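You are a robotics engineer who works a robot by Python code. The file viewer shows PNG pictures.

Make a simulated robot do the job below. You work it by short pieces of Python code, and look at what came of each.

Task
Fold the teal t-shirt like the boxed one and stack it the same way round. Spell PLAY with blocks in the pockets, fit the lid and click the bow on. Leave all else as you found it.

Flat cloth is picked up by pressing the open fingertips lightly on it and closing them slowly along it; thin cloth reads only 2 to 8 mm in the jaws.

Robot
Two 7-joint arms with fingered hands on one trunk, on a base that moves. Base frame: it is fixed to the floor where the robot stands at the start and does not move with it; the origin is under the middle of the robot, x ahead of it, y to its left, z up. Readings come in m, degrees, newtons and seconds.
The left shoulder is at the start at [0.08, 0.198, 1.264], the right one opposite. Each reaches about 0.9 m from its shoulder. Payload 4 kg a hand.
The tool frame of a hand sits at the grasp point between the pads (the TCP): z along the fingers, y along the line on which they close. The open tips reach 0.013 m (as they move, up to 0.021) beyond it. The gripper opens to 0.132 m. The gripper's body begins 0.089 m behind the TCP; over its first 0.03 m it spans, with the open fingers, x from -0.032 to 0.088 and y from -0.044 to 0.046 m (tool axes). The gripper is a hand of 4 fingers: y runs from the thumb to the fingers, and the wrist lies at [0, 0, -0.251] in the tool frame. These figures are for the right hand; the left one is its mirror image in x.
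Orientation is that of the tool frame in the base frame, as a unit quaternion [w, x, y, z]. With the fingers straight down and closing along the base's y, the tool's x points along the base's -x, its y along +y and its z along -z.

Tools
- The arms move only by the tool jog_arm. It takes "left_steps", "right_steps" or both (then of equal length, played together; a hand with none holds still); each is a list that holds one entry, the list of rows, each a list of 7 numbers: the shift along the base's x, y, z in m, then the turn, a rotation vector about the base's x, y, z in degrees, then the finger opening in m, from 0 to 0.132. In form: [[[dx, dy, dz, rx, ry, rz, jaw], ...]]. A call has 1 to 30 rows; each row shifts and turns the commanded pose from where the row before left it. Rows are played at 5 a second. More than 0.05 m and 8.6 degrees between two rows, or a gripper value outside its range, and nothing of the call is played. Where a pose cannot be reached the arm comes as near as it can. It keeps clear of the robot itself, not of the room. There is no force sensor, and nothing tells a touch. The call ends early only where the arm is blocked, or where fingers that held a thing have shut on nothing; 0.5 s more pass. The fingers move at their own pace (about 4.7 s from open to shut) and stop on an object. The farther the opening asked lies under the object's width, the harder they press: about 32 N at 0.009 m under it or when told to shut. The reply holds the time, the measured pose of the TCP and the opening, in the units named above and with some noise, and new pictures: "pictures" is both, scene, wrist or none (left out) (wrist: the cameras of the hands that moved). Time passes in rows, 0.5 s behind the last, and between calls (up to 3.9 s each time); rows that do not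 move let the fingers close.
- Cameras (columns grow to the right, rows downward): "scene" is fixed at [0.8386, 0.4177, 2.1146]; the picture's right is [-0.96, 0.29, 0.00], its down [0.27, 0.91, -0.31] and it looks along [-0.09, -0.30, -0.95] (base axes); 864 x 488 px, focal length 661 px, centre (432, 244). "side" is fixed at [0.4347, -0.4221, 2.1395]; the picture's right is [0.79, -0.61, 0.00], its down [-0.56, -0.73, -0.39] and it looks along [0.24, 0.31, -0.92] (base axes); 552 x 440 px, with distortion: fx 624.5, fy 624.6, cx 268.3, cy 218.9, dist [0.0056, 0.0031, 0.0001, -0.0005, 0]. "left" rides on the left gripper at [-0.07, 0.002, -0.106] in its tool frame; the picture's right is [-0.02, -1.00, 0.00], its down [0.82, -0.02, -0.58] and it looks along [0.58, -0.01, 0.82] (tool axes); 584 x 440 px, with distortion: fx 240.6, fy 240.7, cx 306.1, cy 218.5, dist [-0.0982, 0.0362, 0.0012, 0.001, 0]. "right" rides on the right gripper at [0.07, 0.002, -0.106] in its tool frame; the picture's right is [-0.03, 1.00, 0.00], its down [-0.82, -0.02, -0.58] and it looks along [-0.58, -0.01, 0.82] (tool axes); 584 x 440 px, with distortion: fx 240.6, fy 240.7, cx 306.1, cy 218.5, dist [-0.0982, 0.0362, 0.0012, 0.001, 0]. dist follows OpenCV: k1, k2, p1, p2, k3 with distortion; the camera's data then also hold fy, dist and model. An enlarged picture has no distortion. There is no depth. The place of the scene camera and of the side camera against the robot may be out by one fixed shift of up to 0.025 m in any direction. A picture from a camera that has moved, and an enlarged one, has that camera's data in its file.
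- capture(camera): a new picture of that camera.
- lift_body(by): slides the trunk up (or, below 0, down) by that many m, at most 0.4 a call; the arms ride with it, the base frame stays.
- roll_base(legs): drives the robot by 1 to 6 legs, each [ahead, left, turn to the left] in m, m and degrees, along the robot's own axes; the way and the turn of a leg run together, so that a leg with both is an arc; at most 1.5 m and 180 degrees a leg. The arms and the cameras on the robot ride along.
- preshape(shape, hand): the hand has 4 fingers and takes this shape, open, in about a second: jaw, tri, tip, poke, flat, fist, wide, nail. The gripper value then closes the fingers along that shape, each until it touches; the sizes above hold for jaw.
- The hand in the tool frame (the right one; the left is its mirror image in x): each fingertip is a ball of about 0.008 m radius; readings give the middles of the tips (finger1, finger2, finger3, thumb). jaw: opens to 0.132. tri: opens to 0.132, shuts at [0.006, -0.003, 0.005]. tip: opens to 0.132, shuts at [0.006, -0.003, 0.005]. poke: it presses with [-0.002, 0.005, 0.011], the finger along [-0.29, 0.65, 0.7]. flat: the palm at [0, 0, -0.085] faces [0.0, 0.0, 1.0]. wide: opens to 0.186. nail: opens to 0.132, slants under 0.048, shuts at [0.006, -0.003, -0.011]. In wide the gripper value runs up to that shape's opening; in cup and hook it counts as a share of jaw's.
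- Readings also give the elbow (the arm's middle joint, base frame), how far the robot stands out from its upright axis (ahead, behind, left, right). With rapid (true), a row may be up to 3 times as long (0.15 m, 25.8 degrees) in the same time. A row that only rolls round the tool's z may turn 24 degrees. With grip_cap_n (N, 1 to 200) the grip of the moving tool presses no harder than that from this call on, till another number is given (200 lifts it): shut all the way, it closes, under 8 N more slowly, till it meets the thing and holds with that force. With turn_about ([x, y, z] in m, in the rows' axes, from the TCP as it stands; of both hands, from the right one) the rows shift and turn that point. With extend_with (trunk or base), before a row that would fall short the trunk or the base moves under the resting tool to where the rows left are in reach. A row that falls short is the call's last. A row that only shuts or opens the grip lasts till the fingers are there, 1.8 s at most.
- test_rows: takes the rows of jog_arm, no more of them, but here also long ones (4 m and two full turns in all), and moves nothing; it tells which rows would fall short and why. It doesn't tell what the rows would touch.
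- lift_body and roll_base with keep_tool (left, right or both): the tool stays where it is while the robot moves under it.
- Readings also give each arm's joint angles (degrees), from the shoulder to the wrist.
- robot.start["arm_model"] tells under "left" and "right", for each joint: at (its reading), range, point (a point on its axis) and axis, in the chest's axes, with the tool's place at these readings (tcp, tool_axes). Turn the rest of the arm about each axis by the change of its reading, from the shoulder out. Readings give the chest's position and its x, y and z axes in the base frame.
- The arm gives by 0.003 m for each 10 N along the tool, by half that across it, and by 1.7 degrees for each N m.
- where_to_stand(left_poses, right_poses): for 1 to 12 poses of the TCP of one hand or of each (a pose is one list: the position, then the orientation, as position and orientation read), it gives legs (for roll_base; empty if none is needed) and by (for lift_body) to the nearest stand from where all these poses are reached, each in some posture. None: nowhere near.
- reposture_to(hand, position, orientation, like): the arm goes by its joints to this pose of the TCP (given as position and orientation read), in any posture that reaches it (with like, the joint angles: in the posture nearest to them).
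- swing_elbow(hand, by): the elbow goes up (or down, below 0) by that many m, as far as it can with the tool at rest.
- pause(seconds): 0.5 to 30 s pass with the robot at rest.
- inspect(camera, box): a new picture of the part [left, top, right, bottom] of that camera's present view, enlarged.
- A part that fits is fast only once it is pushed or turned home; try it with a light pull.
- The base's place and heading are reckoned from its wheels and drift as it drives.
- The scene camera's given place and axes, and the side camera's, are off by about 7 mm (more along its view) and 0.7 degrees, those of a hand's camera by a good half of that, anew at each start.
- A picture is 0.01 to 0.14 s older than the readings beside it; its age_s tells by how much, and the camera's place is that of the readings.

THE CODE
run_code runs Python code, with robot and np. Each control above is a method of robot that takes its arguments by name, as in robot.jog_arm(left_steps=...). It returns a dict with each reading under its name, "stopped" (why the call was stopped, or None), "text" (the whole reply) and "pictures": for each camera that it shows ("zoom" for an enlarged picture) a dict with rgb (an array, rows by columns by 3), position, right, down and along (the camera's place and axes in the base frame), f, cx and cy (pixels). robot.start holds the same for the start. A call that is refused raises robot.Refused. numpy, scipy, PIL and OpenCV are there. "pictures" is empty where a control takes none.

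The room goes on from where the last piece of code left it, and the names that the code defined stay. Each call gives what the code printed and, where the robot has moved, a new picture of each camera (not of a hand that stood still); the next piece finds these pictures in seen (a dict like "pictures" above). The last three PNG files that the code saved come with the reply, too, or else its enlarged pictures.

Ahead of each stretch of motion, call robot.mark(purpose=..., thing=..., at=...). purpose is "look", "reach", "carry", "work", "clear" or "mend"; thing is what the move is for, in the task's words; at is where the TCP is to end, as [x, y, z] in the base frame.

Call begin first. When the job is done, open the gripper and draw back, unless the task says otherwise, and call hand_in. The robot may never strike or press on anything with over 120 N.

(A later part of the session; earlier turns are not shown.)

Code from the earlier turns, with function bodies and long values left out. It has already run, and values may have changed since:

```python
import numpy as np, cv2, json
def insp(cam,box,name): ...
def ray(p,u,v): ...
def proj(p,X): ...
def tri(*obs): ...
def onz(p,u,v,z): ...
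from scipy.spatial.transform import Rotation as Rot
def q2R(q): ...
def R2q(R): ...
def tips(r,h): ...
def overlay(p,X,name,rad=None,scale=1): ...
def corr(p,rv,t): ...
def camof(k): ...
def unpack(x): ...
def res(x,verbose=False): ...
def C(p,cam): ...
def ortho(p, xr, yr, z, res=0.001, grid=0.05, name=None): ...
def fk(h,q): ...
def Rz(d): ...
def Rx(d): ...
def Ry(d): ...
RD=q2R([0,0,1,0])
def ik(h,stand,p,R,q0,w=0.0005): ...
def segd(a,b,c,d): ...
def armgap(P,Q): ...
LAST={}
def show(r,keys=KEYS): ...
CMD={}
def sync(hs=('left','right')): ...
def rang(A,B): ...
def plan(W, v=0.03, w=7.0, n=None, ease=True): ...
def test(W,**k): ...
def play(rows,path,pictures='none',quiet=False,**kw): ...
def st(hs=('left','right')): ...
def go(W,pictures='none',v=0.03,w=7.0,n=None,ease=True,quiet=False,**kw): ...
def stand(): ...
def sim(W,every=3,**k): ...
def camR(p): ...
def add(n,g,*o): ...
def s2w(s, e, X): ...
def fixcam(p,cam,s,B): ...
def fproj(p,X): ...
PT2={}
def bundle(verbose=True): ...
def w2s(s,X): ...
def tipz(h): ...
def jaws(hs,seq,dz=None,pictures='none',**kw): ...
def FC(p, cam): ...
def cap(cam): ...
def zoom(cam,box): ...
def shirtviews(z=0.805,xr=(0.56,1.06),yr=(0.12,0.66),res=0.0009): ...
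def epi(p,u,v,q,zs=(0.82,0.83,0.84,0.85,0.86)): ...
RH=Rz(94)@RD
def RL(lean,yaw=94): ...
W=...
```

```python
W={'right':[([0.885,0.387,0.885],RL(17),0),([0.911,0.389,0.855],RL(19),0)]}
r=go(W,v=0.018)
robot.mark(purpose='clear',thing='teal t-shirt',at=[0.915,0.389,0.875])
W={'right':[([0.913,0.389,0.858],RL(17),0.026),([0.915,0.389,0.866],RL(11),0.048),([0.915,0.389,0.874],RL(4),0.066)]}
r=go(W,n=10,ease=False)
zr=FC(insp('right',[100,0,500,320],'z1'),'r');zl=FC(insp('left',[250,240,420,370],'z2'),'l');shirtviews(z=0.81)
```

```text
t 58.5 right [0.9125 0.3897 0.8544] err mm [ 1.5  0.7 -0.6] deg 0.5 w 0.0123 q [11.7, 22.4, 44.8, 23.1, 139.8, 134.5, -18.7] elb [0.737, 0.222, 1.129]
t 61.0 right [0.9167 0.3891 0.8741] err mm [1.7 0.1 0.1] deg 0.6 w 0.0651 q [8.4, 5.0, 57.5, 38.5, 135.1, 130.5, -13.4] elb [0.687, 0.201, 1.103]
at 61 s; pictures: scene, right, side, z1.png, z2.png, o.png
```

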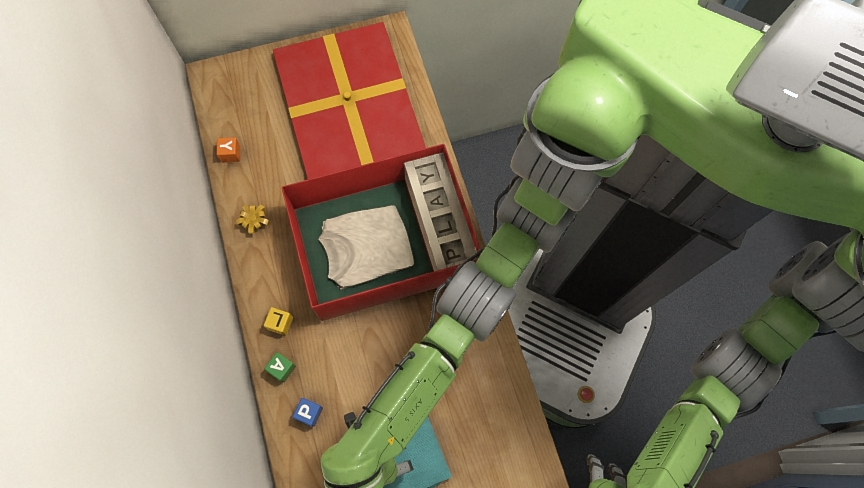

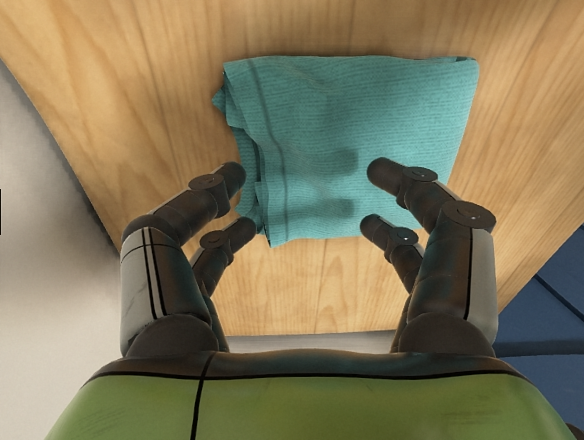

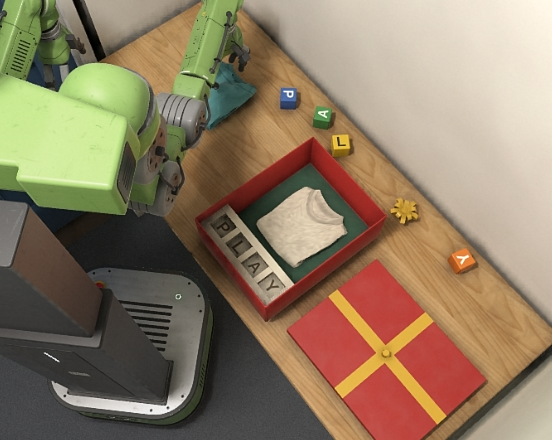

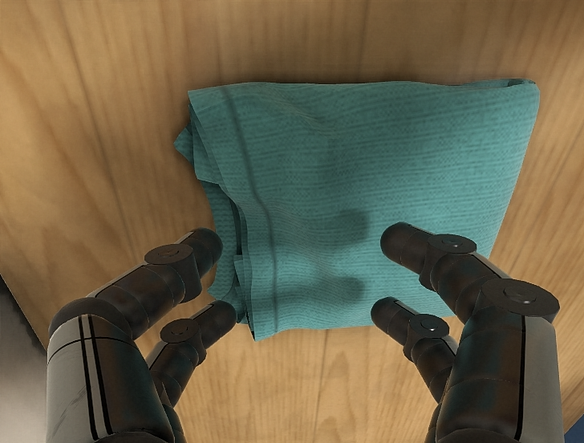

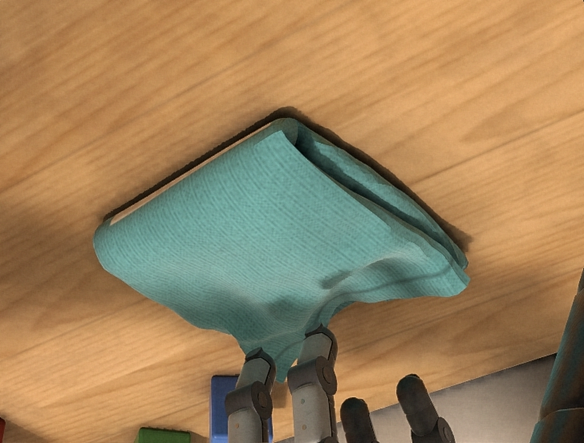

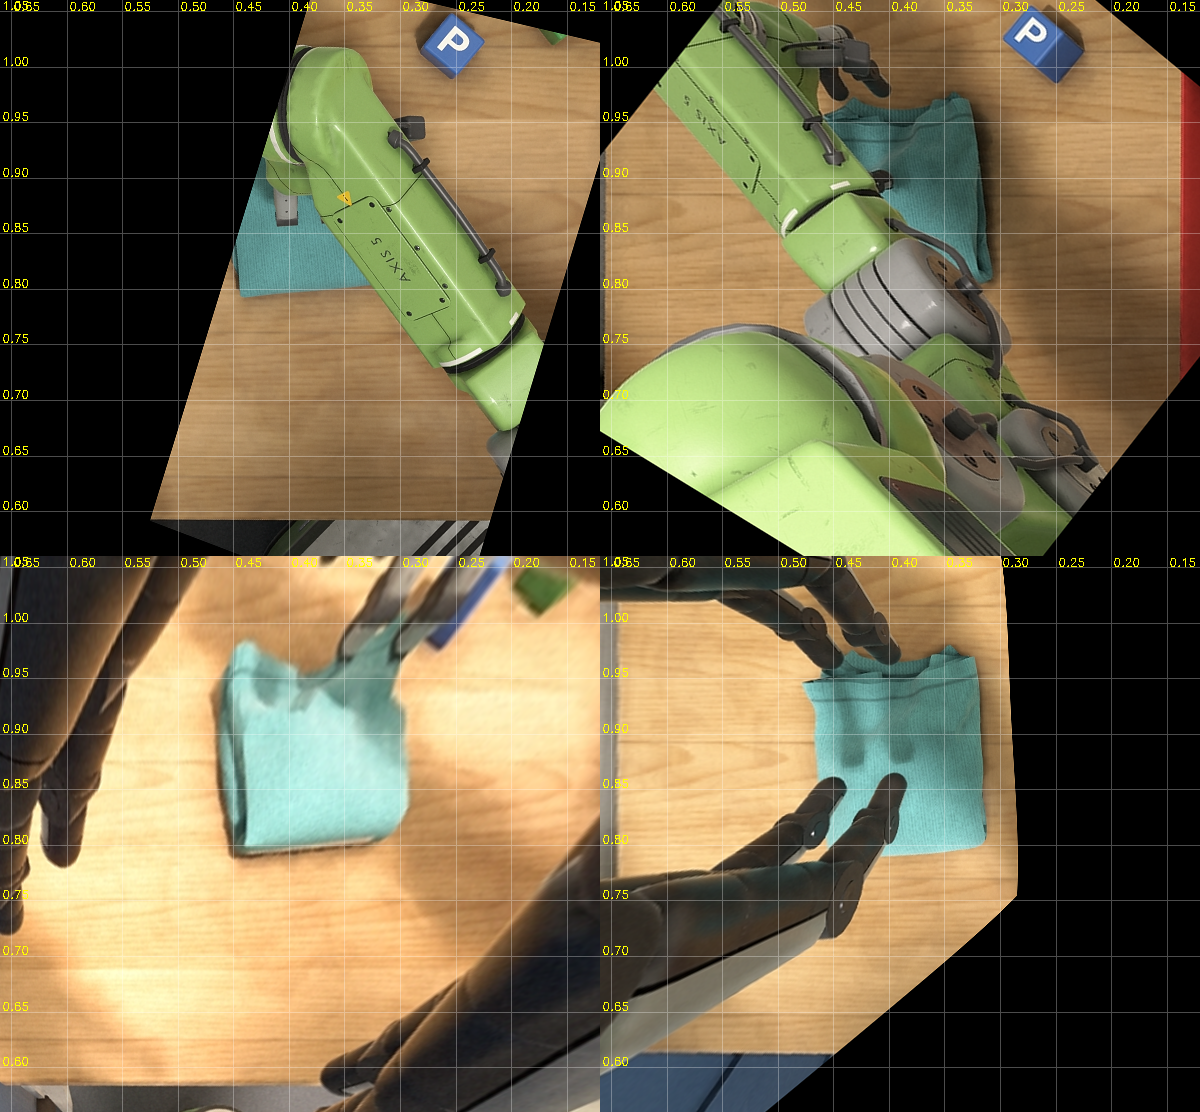

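```python
zr=FC(insp('right',[190,70,350,260],'z1'),'r');zs=FC(insp('side',[195,50,275,120],'z2'),'sd');zl=FC(insp('left',[295,280,400,360],'z3'),'l')
```

```text
at 61 s; pictures: z1.png, z2.png, z3.png
```

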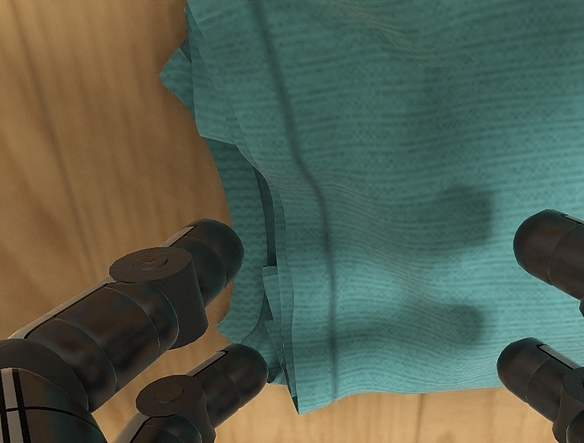

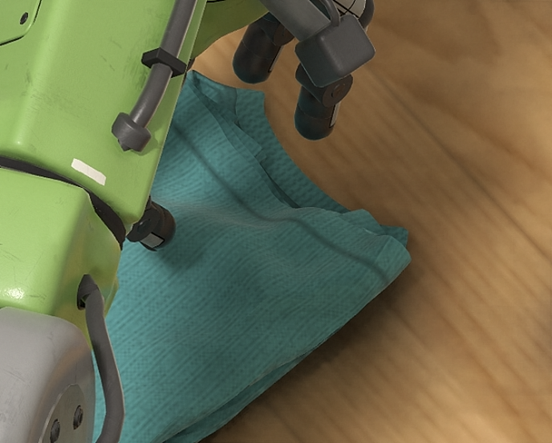

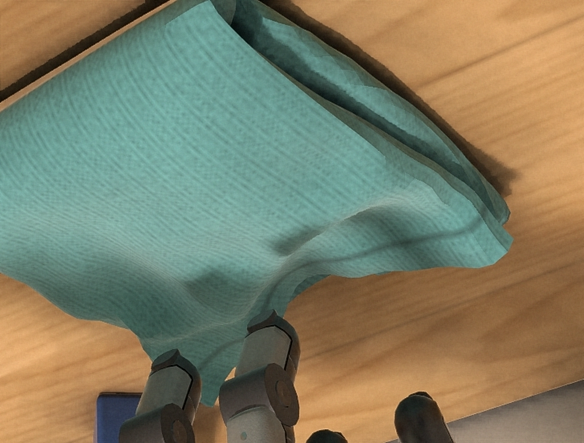

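```python
print('collar R tip',tri((zr,160,77),(zs,409,231)),onz(zr,160,77,0.804))
print('collar L tip',tri((zr,217,327),(zs,264,93)),onz(zr,217,327,0.804))
print('left flap corner',tri((zr,263,268),(zs,262,148)))
print('right flap corner',tri((zr,200,135),(zs,366,210)))
print('hem bend',tri((zr,262,174),(zs,296,208)))
print('hem L corner',tri((zr,299,414),(zl,497,263)))
for u,v in[(208,142),(222,185),(231,222),(230,300)]: print('collar edge',onz(zr,u,v,0.803))
for u,v in[(275,185),(287,240),(293,300)]: print('hem',onz(zr,u,v,0.815),onz(zr,u,v,0.825))
```

```text
collar R tip (array([0.9844, 0.3485, 0.7953]), [0.0001, 0.0001]) [0.9818 0.3471 0.804 ]
collar L tip (array([0.9776, 0.4387, 0.7997]), [0.0011, 0.0011]) [0.9767 0.4372 0.804 ]
left flap corner (array([0.9547, 0.4065, 0.8136]), [0.0006, 0.0006])
right flap corner (array([0.9734, 0.3638, 0.8022]), [0.0007, 0.0007])
hem bend (array([0.9512, 0.3758, 0.8094]), [0.0026, 0.0026])
hem L corner (array([0.9429, 0.4558, 0.8345]), [0.0008, 0.0008])
collar edge [0.9704 0.366  0.803 ]
collar edge [0.9677 0.3801 0.803 ]
collar edge [0.9662 0.3933 0.803 ]
collar edge [0.9703 0.4253 0.803 ]
hem [0.9485 0.3756 0.815 ] [0.9473 0.3722 0.825 ]
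hem [0.9457 0.3945 0.815 ] [0.9448 0.39   0.825 ]
hem [0.9449 0.4182 0.815 ] [0.944  0.4123 0.825 ]
at 61 s; pictures: none, as the robot has not moved
```

```python
robot.mark(purpose='reach',thing='teal t-shirt',at=[0.933,0.391,0.816])
r=go({'right':[([0.931,0.391,0.852],RL(5),0.042),([0.9325,0.391,0.816],RL(5),0.042)]},v=0.012)
print(tips(LAST,'right'),LAST['right_fingertips'])
a=insp('right',[170,50,450,270],'z1');b=insp('left',[270,260,420,375],'z2');c=insp('side',[195,50,275,120],'z3')
```

```text
t 62.7 right [0.9346 0.3917 0.819 ] err mm [2.1 0.7 3. ] deg 0.5 w 0.042 q [9.5, 13.8, 43.3, 35.6, 142.5, 118.7, -7.8] elb [0.706, 0.21, 1.092]
[[0.9076 0.3721 0.8161]
 [0.9051 0.4082 0.8154]
 [0.9618 0.4113 0.8118]
 [0.9646 0.3762 0.8113]] [[0.0177, 0.0279, 0.0051], [-0.0184, 0.0279, 0.0059], [-0.0177, -0.029, 0.005], [0.0175, -0.0294, 0.0053]]
at 63 s; pictures: scene, right, side, z1.png, z2.png, z3.png
```

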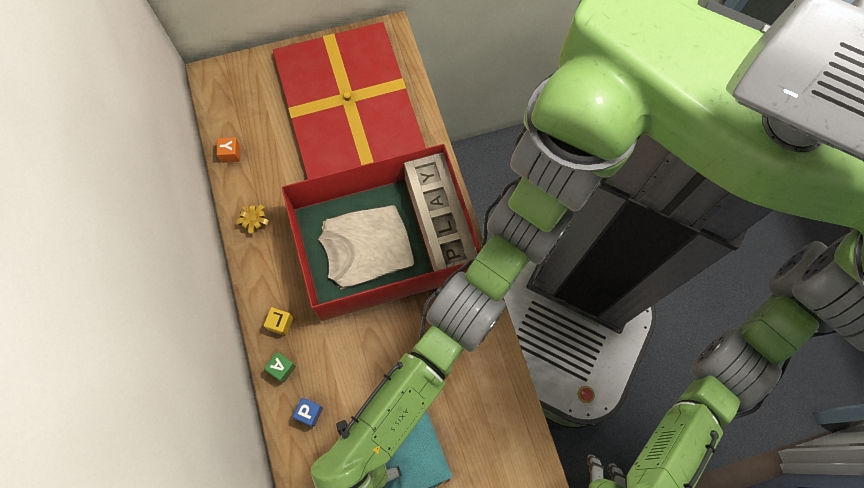

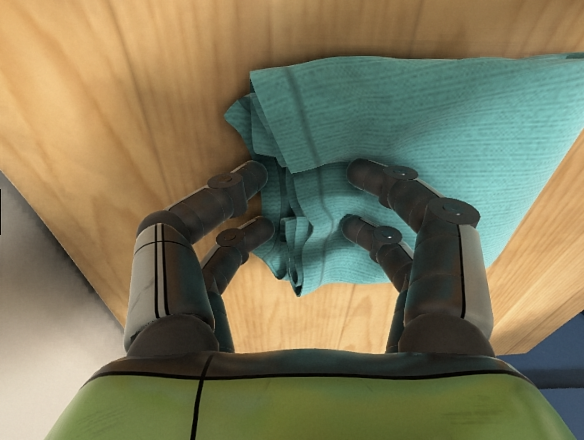

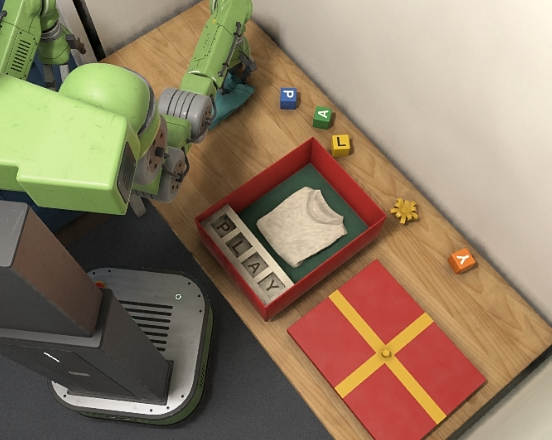

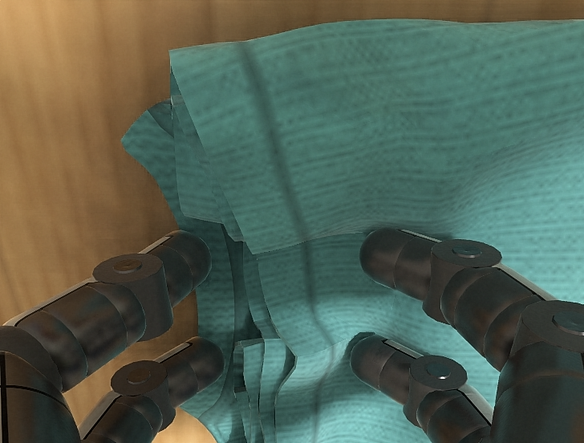

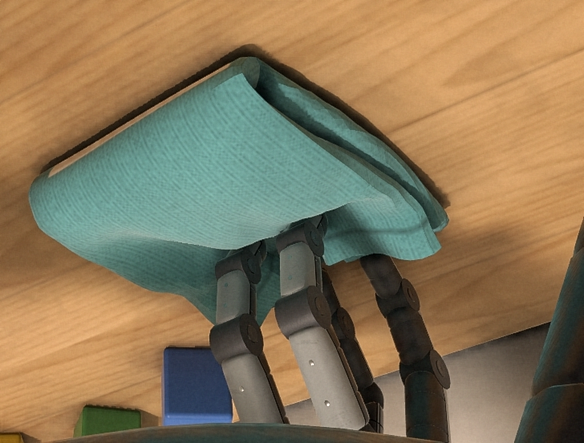

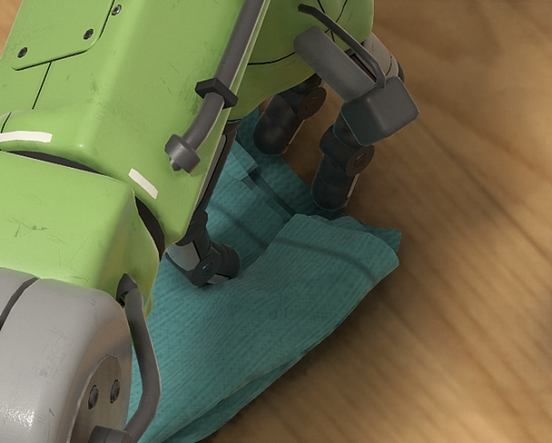

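```python
r=go({'right':[([0.9325,0.391,0.8142],RL(2.5),0.042)]},n=1)
print(tips(LAST,'right'),LAST['right_fingertips'])
```

```text
t 64.0 right [0.9351 0.3919 0.8193] err mm [2.6 0.9 5.1] deg 0.7 w 0.042 q [9.2, 11.4, 44.3, 38.1, 142.5, 117.3, -6.7] elb [0.698, 0.206, 1.087]
[[0.9075 0.3717 0.8154]
 [0.9058 0.4084 0.8148]
 [0.9621 0.4117 0.8121]
 [0.9654 0.3765 0.8125]] [[0.0183, 0.0287, 0.0049], [-0.0184, 0.0279, 0.0059], [-0.0178, -0.0286, 0.0062], [0.0175, -0.0294, 0.0053]]
at 64 s; pictures: scene, side
```

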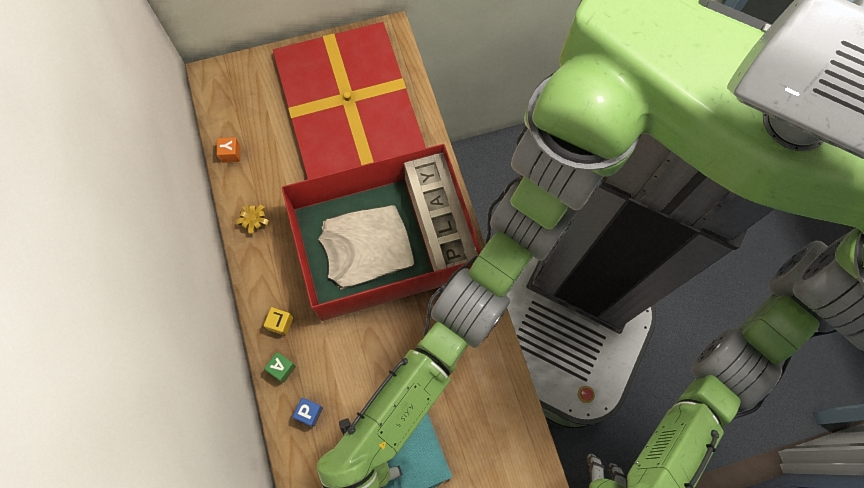

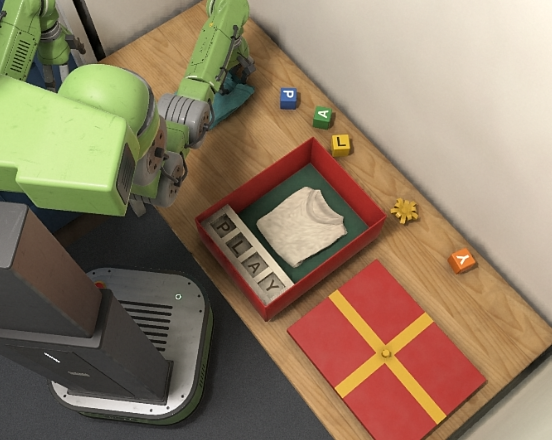

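```python
robot.mark(purpose='work',thing='teal t-shirt',at=[0.933,0.391,0.815])
js=[0.042,0.038,0.034,0.030,0.026,0.022,0.018,0.014];ls=[4.5,5,5.3,5.6,6,6.5,7.2,8]
rows=[];Rp=CMD['right'][1];Rs=[Rp];p0=CMD['right'][0].copy();Ps=[p0]
for j,l in zip(js,ls):
    R=RL(l);p=np.array([0.9325,0.391,0.8152]);rows.append([*(p-Ps[-1]).tolist(),*np.degrees(Rot.from_matrix(R@Rs[-1].T).as_rotvec()).tolist(),j]);Rs.append(R);Ps.append(p)
rows.append([0,0,0,0,0,0,0.0]);Rs.append(Rs[-1]);Ps.append(Ps[-1])
r=play({'right':rows},{'right':(np.array(Ps),Rs,[0.042]+js+[0.0])})
print(tips(LAST,'right'),LAST['right_fingertips'])
a=insp('right',[170,50,450,270],'z1');b=insp('left',[270,260,420,375],'z2');c=insp('side',[195,50,275,120],'z3')
```

```text
t 66.5 right [0.9343 0.3918 0.8167] err mm [1.8 0.8 1.5] deg 0.6 w 0.0109 q [10.3, 17.3, 41.1, 32.5, 143.4, 119.8, -8.9] elb [0.716, 0.215, 1.098]
[[0.9295 0.3728 0.8154]
 [0.9236 0.4097 0.8157]
 [0.9405 0.4107 0.8133]
 [0.9437 0.3742 0.8126]] [[0.0187, 0.0058, 0.002], [-0.0186, 0.0093, 0.0023], [-0.0184, -0.0078, 0.0024], [0.0182, -0.0087, 0.0029]]
at 67 s; pictures: scene, right, side, z1.png, z2.png, z3.png
```

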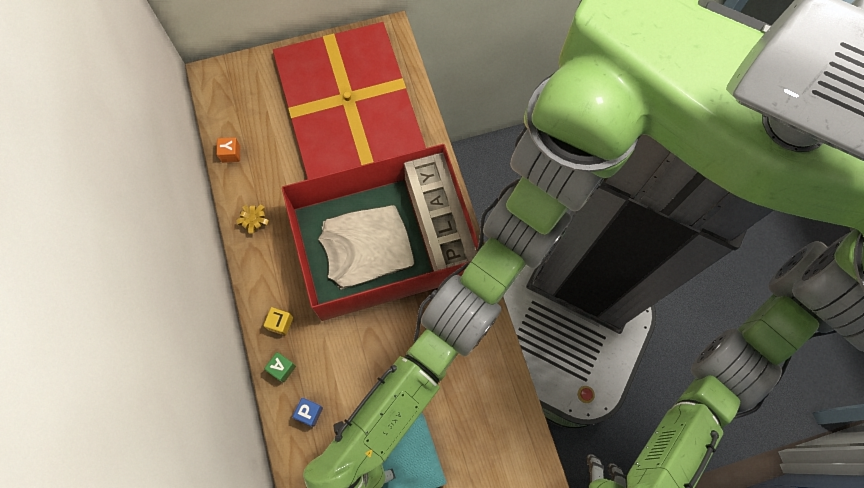

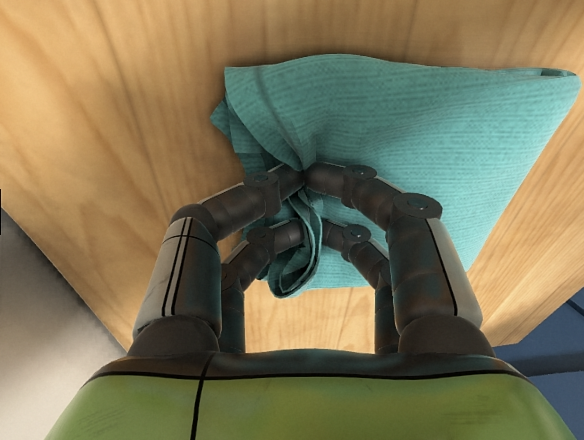

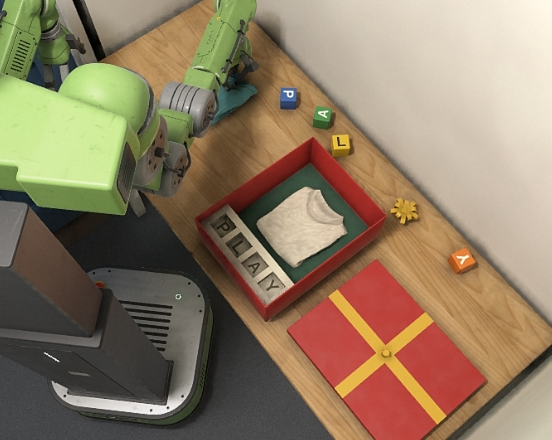

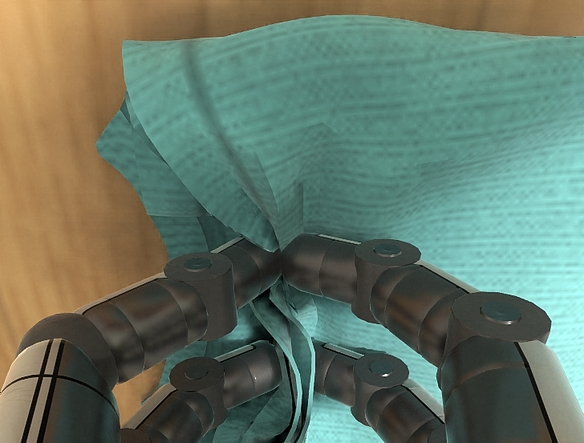

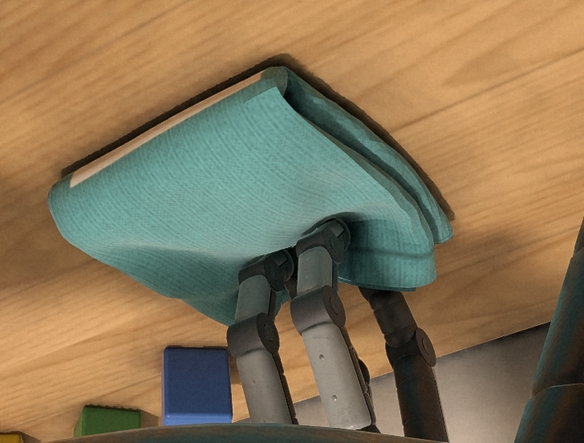

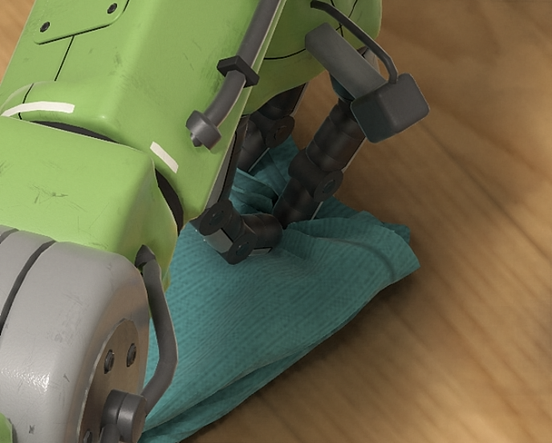

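```python
zr=FC(insp('right',[195,80,335,300],'z1'),'r');zs=FC(insp('side',[205,55,270,110],'z2'),'sd')
pr=FC(cap('right'),'r')
print('tip',onz(pr,210,117,0.804),'edge',onz(pr,240,165,0.803),onz(pr,243,215,0.803))
ortho(pr,(0.78,1.02),(0.28,0.5),0.803,res=0.0004,grid=0.02,name='z3')
```

```text
tip [0.9832 0.3475 0.804 ] edge [0.9716 0.373  0.803 ] [0.9734 0.4058 0.803 ]
at 67 s; pictures: z1.png, z2.png, z3.png
```

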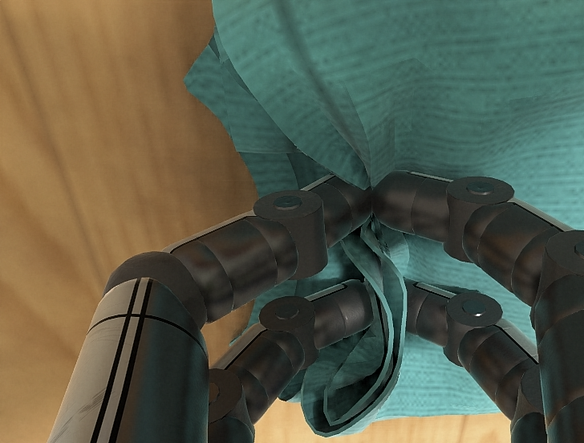

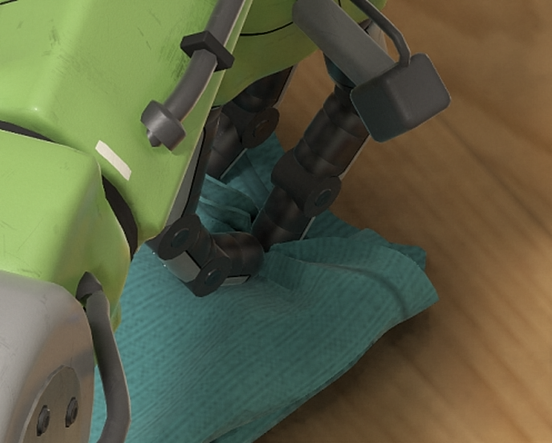

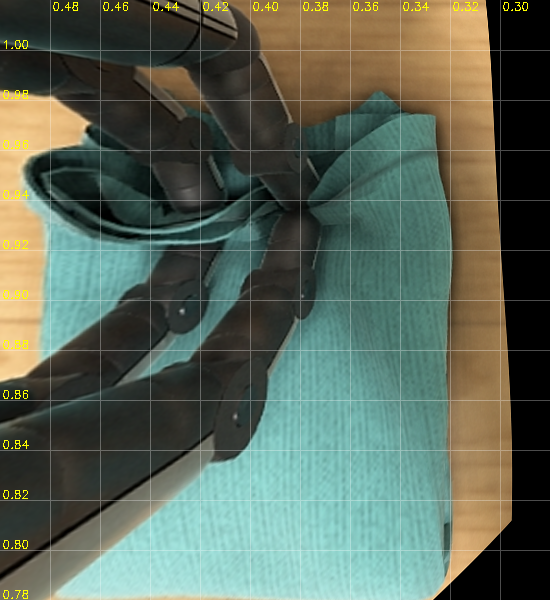

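```python
def seqplay(h,L,**kw):
    rows=[];Ps=[CMD[h][0].copy()];Rs=[CMD[h][1]];J=[CMD[h][2]]
    for p,R,j in L:
        p=np.array(p,float) if p is not None else Ps[-1];R=R if R is not None else Rs[-1];j=j if j is not None else J[-1]
        rows.append([*(p-Ps[-1]).tolist(),*np.degrees(Rot.from_matrix(R@Rs[-1].T).as_rotvec()).tolist(),float(j)]);Rs.append(R);Ps.append(p);J.append(j)
    return play({h:rows},{h:(np.array(Ps),Rs,J)},**kw)
robot.mark(purpose='mend',thing='teal t-shirt',at=[0.935,0.391,0.816])
L=[([0.933,0.391,0.8165],RL(6),0.014),([0.933,0.391,0.817],RL(4),0.02),([0.9335,0.391,0.8175],RL(3),0.026),([0.934,0.391,0.8175],RL(2.5),0.032),([0.9345,0.391,0.8175],RL(2.5),0.038),([0.935,0.391,0.8175],RL(2.5),0.044),([0.935,0.391,0.8175],RL(2.5),0.044),([0.935,0.391,0.8175],RL(2.5),0.044),([0.935,0.391,0.8165],RL(7.5),0.044)]
r=seqplay('right',L)
print(tips(LAST,'right'),LAST['right_fingertips'])
a=insp('right',[170,50,450,270],'z1');c=insp('side',[195,50,275,120],'z3')
pr=FC(cap('right'),'r');o=ortho(pr,(0.78,1.02),(0.28,0.5),0.803,res=0.0004,grid=0.02,name='z2')
```

```text
t 69.2 right [0.9364 0.3921 0.8177] err mm [1.4 1.1 1.2] deg 0.3 w 0.0455 q [10.4, 17.5, 41.0, 32.6, 143.3, 119.8, -8.9] elb [0.717, 0.215, 1.099]
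[[0.9054 0.3718 0.817 ]
 [0.9017 0.4081 0.8155]
 [0.9645 0.4116 0.8088]
 [0.9652 0.376  0.8088]] [[0.0182, 0.0319, 0.0048], [-0.0182, 0.033, 0.0065], [-0.0176, -0.0302, 0.0051], [0.018, -0.0286, 0.0052]]
at 70 s; pictures: scene, right, side, z1.png, z3.png, z2.png
```

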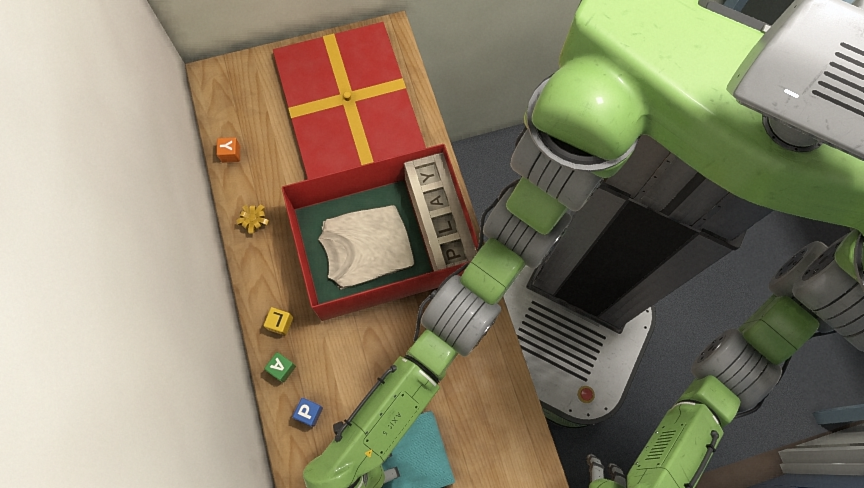

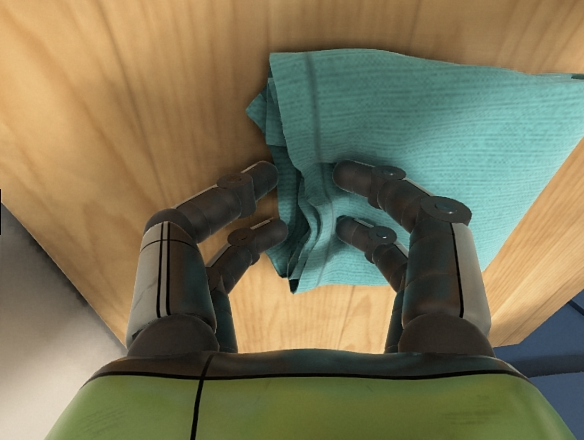

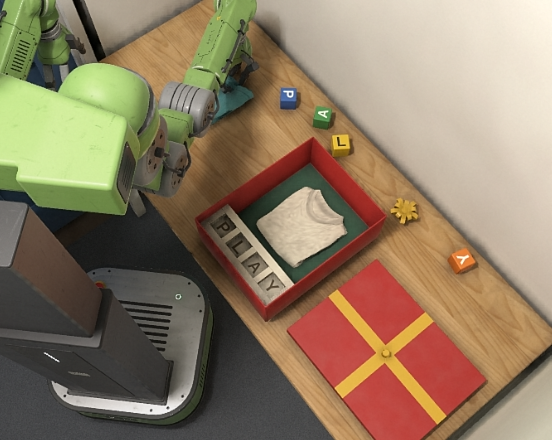

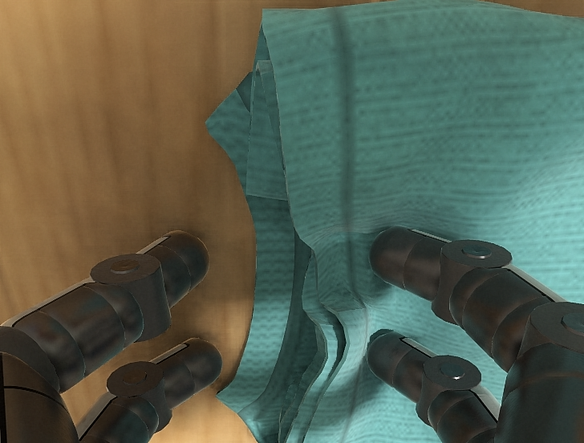

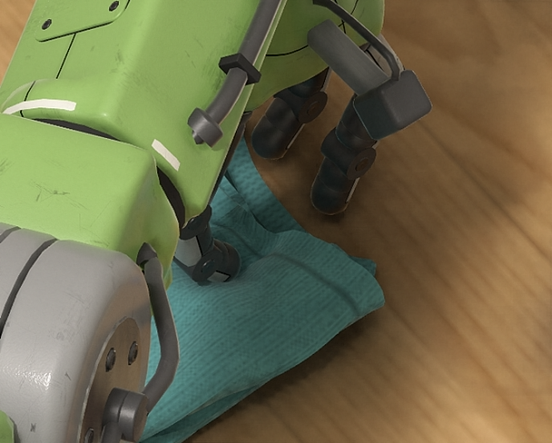

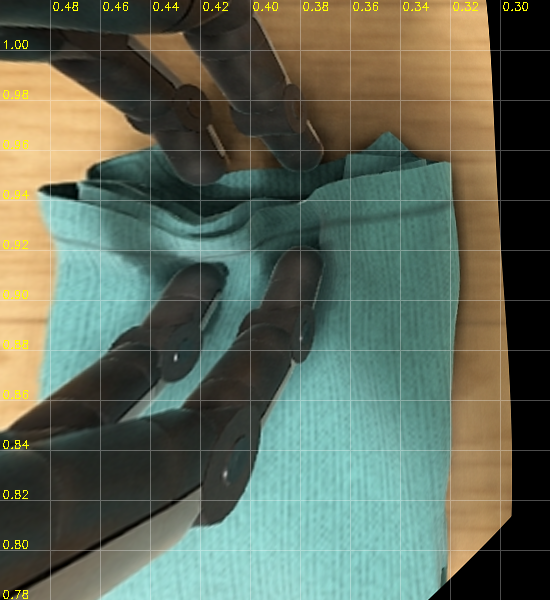

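```python
def pin(j,xin=0.904,z=0.8155):
    sp=j+0.016;l=min(14,np.degrees(np.arcsin(0.0068/sp)))
    return ([xin+sp/2*np.cos(np.radians(l))+0.005*np.sin(np.radians(l))-0.0012,0.391,z],RL(l),j)
r=seqplay('right',[pin(j) for j in(0.040,0.036,0.032,0.028,0.024,0.020)])
print(tips(LAST,'right'),LAST['right_fingertips'])
a=insp('right',[200,90,400,260],'z1');c=insp('side',[195,50,275,120],'z3')
```

```text
t 71.6 right [0.9231 0.392  0.8158] err mm [1.7 1.  0.3] deg 0.7 w 0.0171 q [10.3, 17.7, 41.1, 31.3, 143.5, 122.4, -10.2] elb [0.718, 0.216, 1.1]
[[0.9174 0.3744 0.8159]
 [0.9115 0.4089 0.8157]
 [0.9312 0.4109 0.8128]
 [0.9335 0.375  0.8119]] [[0.0172, 0.0068, 0.001], [-0.0176, 0.0103, 0.0021], [-0.0183, -0.0097, 0.0014], [0.0177, -0.0098, 0.0021]]
at 72 s; pictures: scene, right, side, z1.png, z3.png
```

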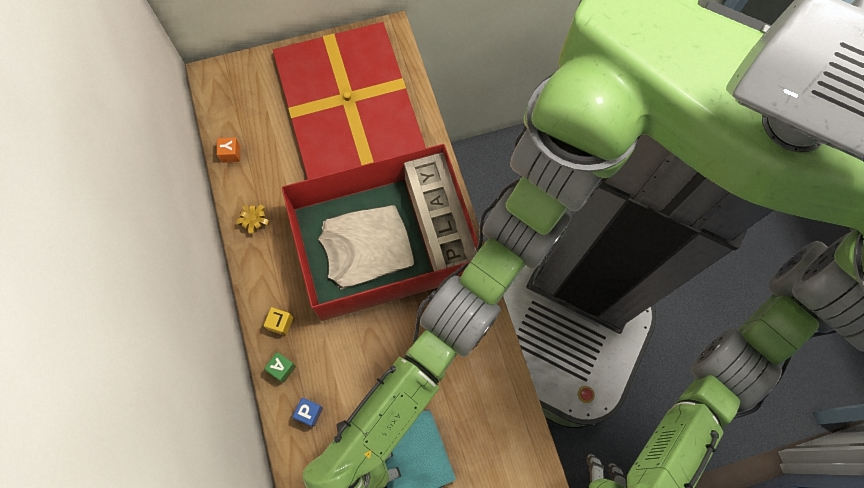

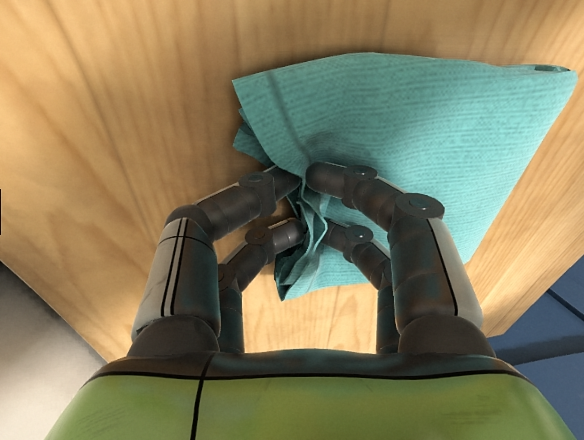

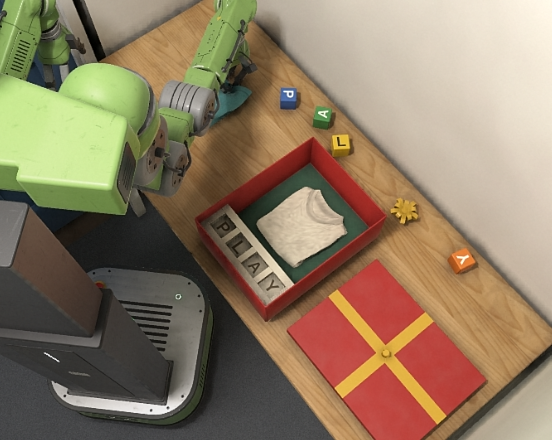

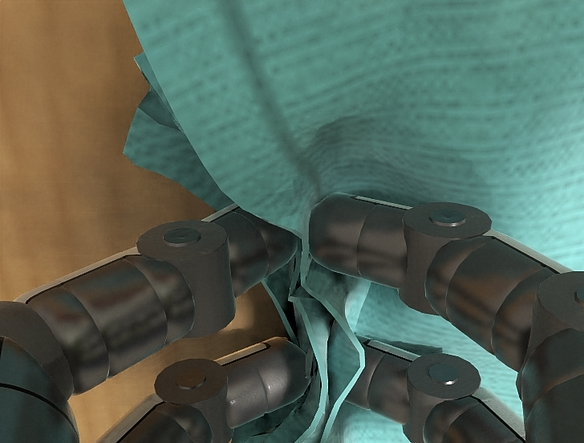

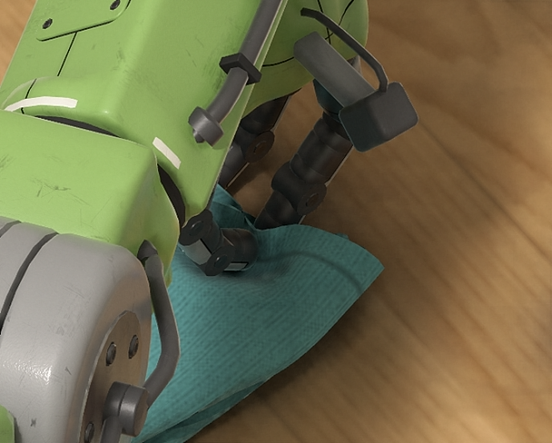

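```python
r=jaws(('right',),[0.0])
print(LAST['right_fingertips'])
robot.mark(purpose='carry',thing='teal t-shirt',at=[0.88,-0.03,0.85])
r=go({'right':[([0.917,0.390,0.845],RL(12),0),([0.895,0.388,0.895],RL(8),0)]},v=0.014)
a=insp('right',[150,30,500,310],'z1');b=insp('left',[230,230,420,380],'z2');c=insp('side',[185,50,275,130],'z3')
```

```text
t 72.7 right [0.923  0.3919 0.8165] err mm [1.6 0.9 1. ] deg 0.6 w 0.0109 q [10.3, 17.7, 41.2, 31.3, 143.4, 122.5, -10.2] elb [0.718, 0.216, 1.1]
[[0.0179, 0.0064, 0.0024], [-0.0181, 0.0096, 0.0026], [-0.0184, -0.0078, 0.0013], [0.0182, -0.0079, 0.0025]]
t 74.5 right [0.8961 0.3882 0.8952] err mm [1.1 0.2 0.2] deg 0.4 w 0.0109 q [8.0, 3.7, 63.9, 34.4, 131.5, 138.7, -17.8] elb [0.686, 0.202, 1.1181]
at 75 s; pictures: scene, right, side, z1.png, z2.png, z3.png
```

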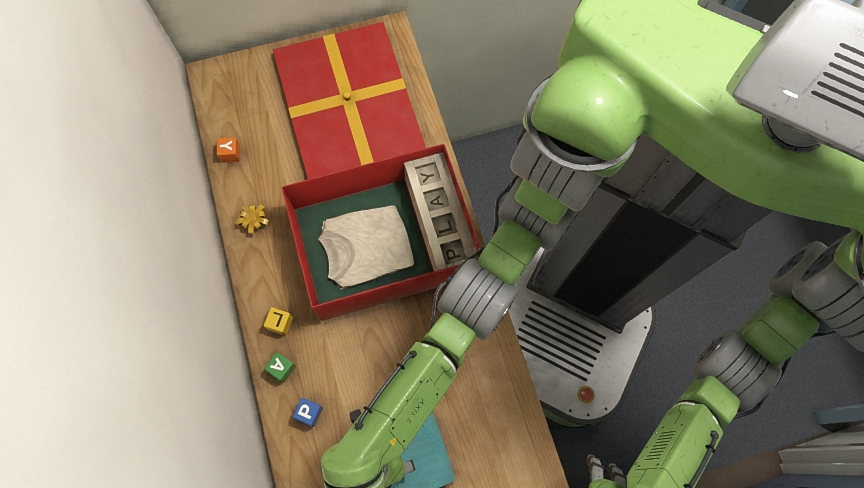

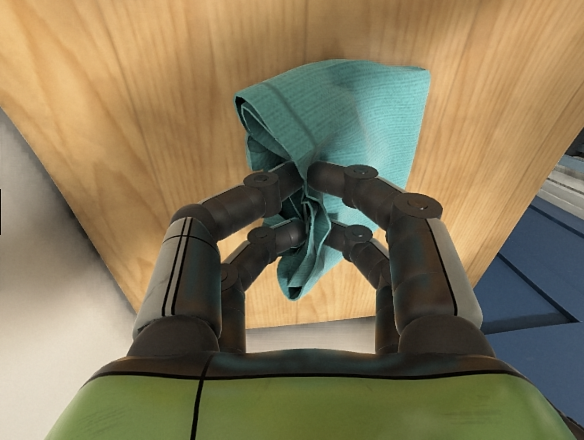

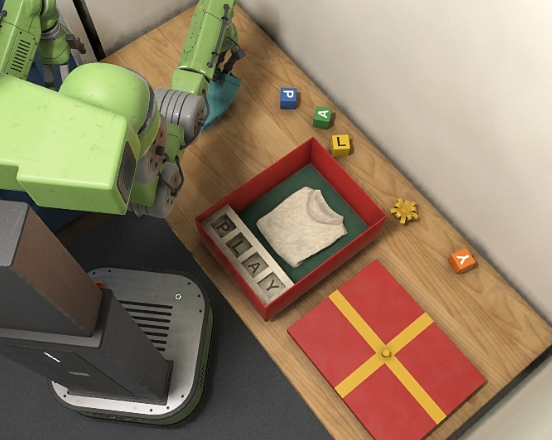

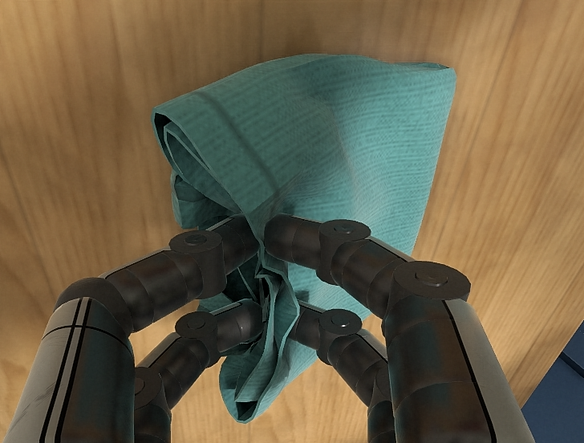

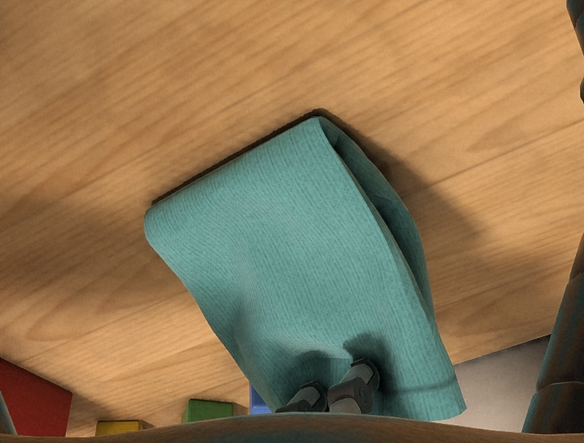

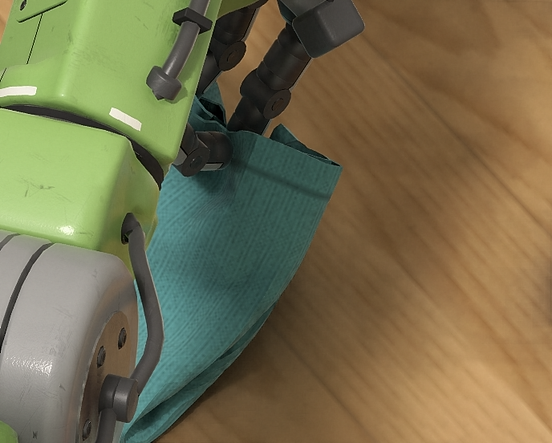

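```python
for n in['wcL','wcR','wNL','wNR','bFL','bFR','bNL','bNR']: print(n,w2s('A',PT2[n]))
def simp(h,L,stand_,q=None):
    q=np.array(LAST[h+'_joint angles']) if q is None else q
    for p,R in L:
        q,e,a,P=ik(h,stand_,p,R,q);print(np.round(p,3),q.round(0),'e%.3f/%.1f'%(e,a),'elb',P[3].round(2),'wr',P[5].round(2))
    return q
s0=list(stand())
for dz in(0,0.1):
    s=s0[:3]+[s0[3]+dz];print(dz)
    simp('right',[([0.86,0.385,0.97],RL(4)),([0.85,0.33,1.04],Rz(60)@RD),([0.83,0.22,1.09],Rz(20)@RD),([0.81,0.1,1.09],Rz(-30)@RD),([0.79,0.0,1.08],Rz(-70)@RD),([0.77,-0.033,1.02],Rz(-91)@RD),([0.76,-0.033,0.97],Rz(-91)@RD),([0.84,-0.033,0.91],Rz(-91)@RD),([0.887,-0.033,0.848],Rz(-91)@RD)],s)
```

```text
wcL [0.916  0.0108 0.8173]
wcR [ 0.9151 -0.0745  0.8136]
wNL [0.7466 0.0372 0.8208]
wNR [ 0.7465 -0.0998  0.8147]
bFL [0.9508 0.089  0.9193]
bFR [ 0.9503 -0.159   0.9188]
bNL [0.6244 0.091  0.9195]
bNR [ 0.6226 -0.1574  0.9188]
0
[0.86  0.385 0.97 ] [  4.  -9.  86.  33. 121. 150. -23.] e0.000/0.0 elb [0.65 0.19 1.15] wr [0.88 0.39 1.22]
[0.85 0.33 1.04] [  7. -26.  94.  55. 107. 163.  -5.] e0.018/5.5 elb [0.62 0.15 1.14] wr [0.84 0.32 1.27]
[0.83 0.22 1.09] [ 21. -54.  94.  94. 107. 163.  21.] e0.035/15.8 elb [0.54 0.09 1.11] wr [0.77 0.19 1.3 ]
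[0.81 0.1  1.09] [ 44. -65.  94. 104. 107. 163.  48.] e0.036/15.1 elb [0.51 0.09 1.12] wr [0.75 0.1  1.3 ]
[0.79 0.   1.08] [ 66. -65.  94. 103. 107. 163.  66.] e0.035/13.7 elb [0.51 0.11 1.12] wr [0.74 0.02 1.29]
[ 0.77  -0.033  1.02 ] [ 74. -65.  94.  95. 107. 163.  79.] e0.015/5.9 elb [0.51 0.11 1.12] wr [ 0.75 -0.02  1.26]
[ 0.76  -0.033  0.97 ] [ 76. -63.  92.  89. 107. 163.  78.] e0.000/0.0 elb [0.51 0.11 1.11] wr [ 0.76 -0.03  1.22]
[ 0.84  -0.033  0.91 ] [ 68. -36.  72.  79. 115. 154.  93.] e0.000/0.0 elb [0.57 0.08 1.06] wr [ 0.84 -0.03  1.16]
[ 0.887 -0.033  0.848] [ 65. -21.  54.  75. 127. 138. 108.] e0.000/0.0 elb [0.6  0.07 1.04] wr [ 0.89 -0.03  1.1 ]
0.1
[0.86  0.385 0.97 ] [  4.  -8.  65.  45. 133. 134. -12.] e0.000/0.0 elb [0.65 0.18 1.19] wr [0.88 0.39 1.22]
[0.85 0.33 1.04] [  7. -24.  81.  56. 118. 150.   6.] e0.000/0.0 elb [0.62 0.15 1.2 ] wr [0.85 0.33 1.29]
[0.83 0.22 1.09] [ 21. -48.  94.  74. 107. 163.  21.] e0.006/2.3 elb [0.56 0.1  1.21] wr [0.82 0.22 1.34]
[0.81 0.1  1.09] [ 44. -62.  94.  88. 107. 163.  48.] e0.005/2.3 elb [0.52 0.09 1.21] wr [0.8  0.1  1.34]
[0.79 0.   1.08] [ 66. -62.  94.  86. 107. 163.  66.] e0.002/0.9 elb [0.52 0.1  1.21] wr [0.79 0.   1.33]
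[ 0.77  -0.033  1.02 ] [ 74. -51.  73.  94. 112. 158.  84.] e0.000/0.0 elb [0.52 0.11 1.17] wr [ 0.77 -0.03  1.27]
[ 0.76  -0.033  0.97 ] [ 76. -46.  59.  99. 122. 145.  93.] e0.000/0.0 elb [0.5  0.12 1.14] wr [ 0.76 -0.03  1.22]
[ 0.84  -0.033  0.91 ] [ 68. -26.  45.  85. 131. 132. 110.] e0.000/0.0 elb [0.56 0.09 1.12] wr [ 0.84 -0.03  1.16]
[ 0.887 -0.033  0.848] [ 65. -13.  34.  74. 141. 117. 122.] e0.000/0.0 elb [0.6  0.07 1.11] wr [ 0.89 -0.03  1.1 ]
at 75 s; pictures: none, as the robot has not moved
```

```python
r=go({'right':[([0.865,0.386,0.935],RL(4),0),([0.84,0.384,0.962],RL(0),0)]},v=0.02)
r=robot.lift_body(by=0.11);show(r)
for h in CMD: CMD[h][0]=CMD[h][0]+[0,0,0.11]
st()
zl=FC(insp('left',[180,200,440,400],'z1'),'l');zs=FC(insp('side',[150,0,300,150],'z2'),'sd');zr=FC(insp('right',[150,0,470,300],'z3'),'r')
```

```text
t 77.6 right [0.8412 0.3851 0.9624] err mm [1.2 1.1 0.4] deg 0.6 w 0.0109 q [1.3, -17.5, 86.0, 44.7, 120.1, 148.2, -19.5] elb [0.629, 0.175, 1.128]
t 79.5 | Lposition [0.6001, 0.5502, 1.0595] | Lorientation [0.002, 0.941, -0.34, 0.0] | Lwidth 0.1319 | Rposition [0.8415, 0.3846, 1.0715] | Rorientation [-0.004, 0.73, -0.684, 0.0] | Rwidth 0.0109 | Ljoint angles [-17.4, -23.0, 80.1, 60.1, 109.3, 160.4, -48.8] | Rjoint angles [1.1, -18.6, 89.8, 41.1, 121.4, 146.0, -17.7] | robot x, y, heading [0.3456, 0.175, 45.4] | chest position [0.3487, 0.1747, 1.4204] | stopped None
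t 79.5 left [0.6001 0.5502 1.0595] err mm [ 0.1  0.2 -0.5] deg 0.4 w 0.1319 q [-17.4, -23.0, 80.1, 60.1, 109.3, 160.4, -48.8] elb [0.345, 0.4129, 1.205]
t 79.5 right [0.8415 0.3846 1.0715] err mm [ 1.5  0.6 -0.5] deg 0.5 w 0.0109 q [1.1, -18.6, 89.8, 41.1, 121.4, 146.0, -17.7] elb [0.627, 0.174, 1.241]
at 80 s; pictures: scene, right, left, side, z1.png, z2.png, z3.png
```

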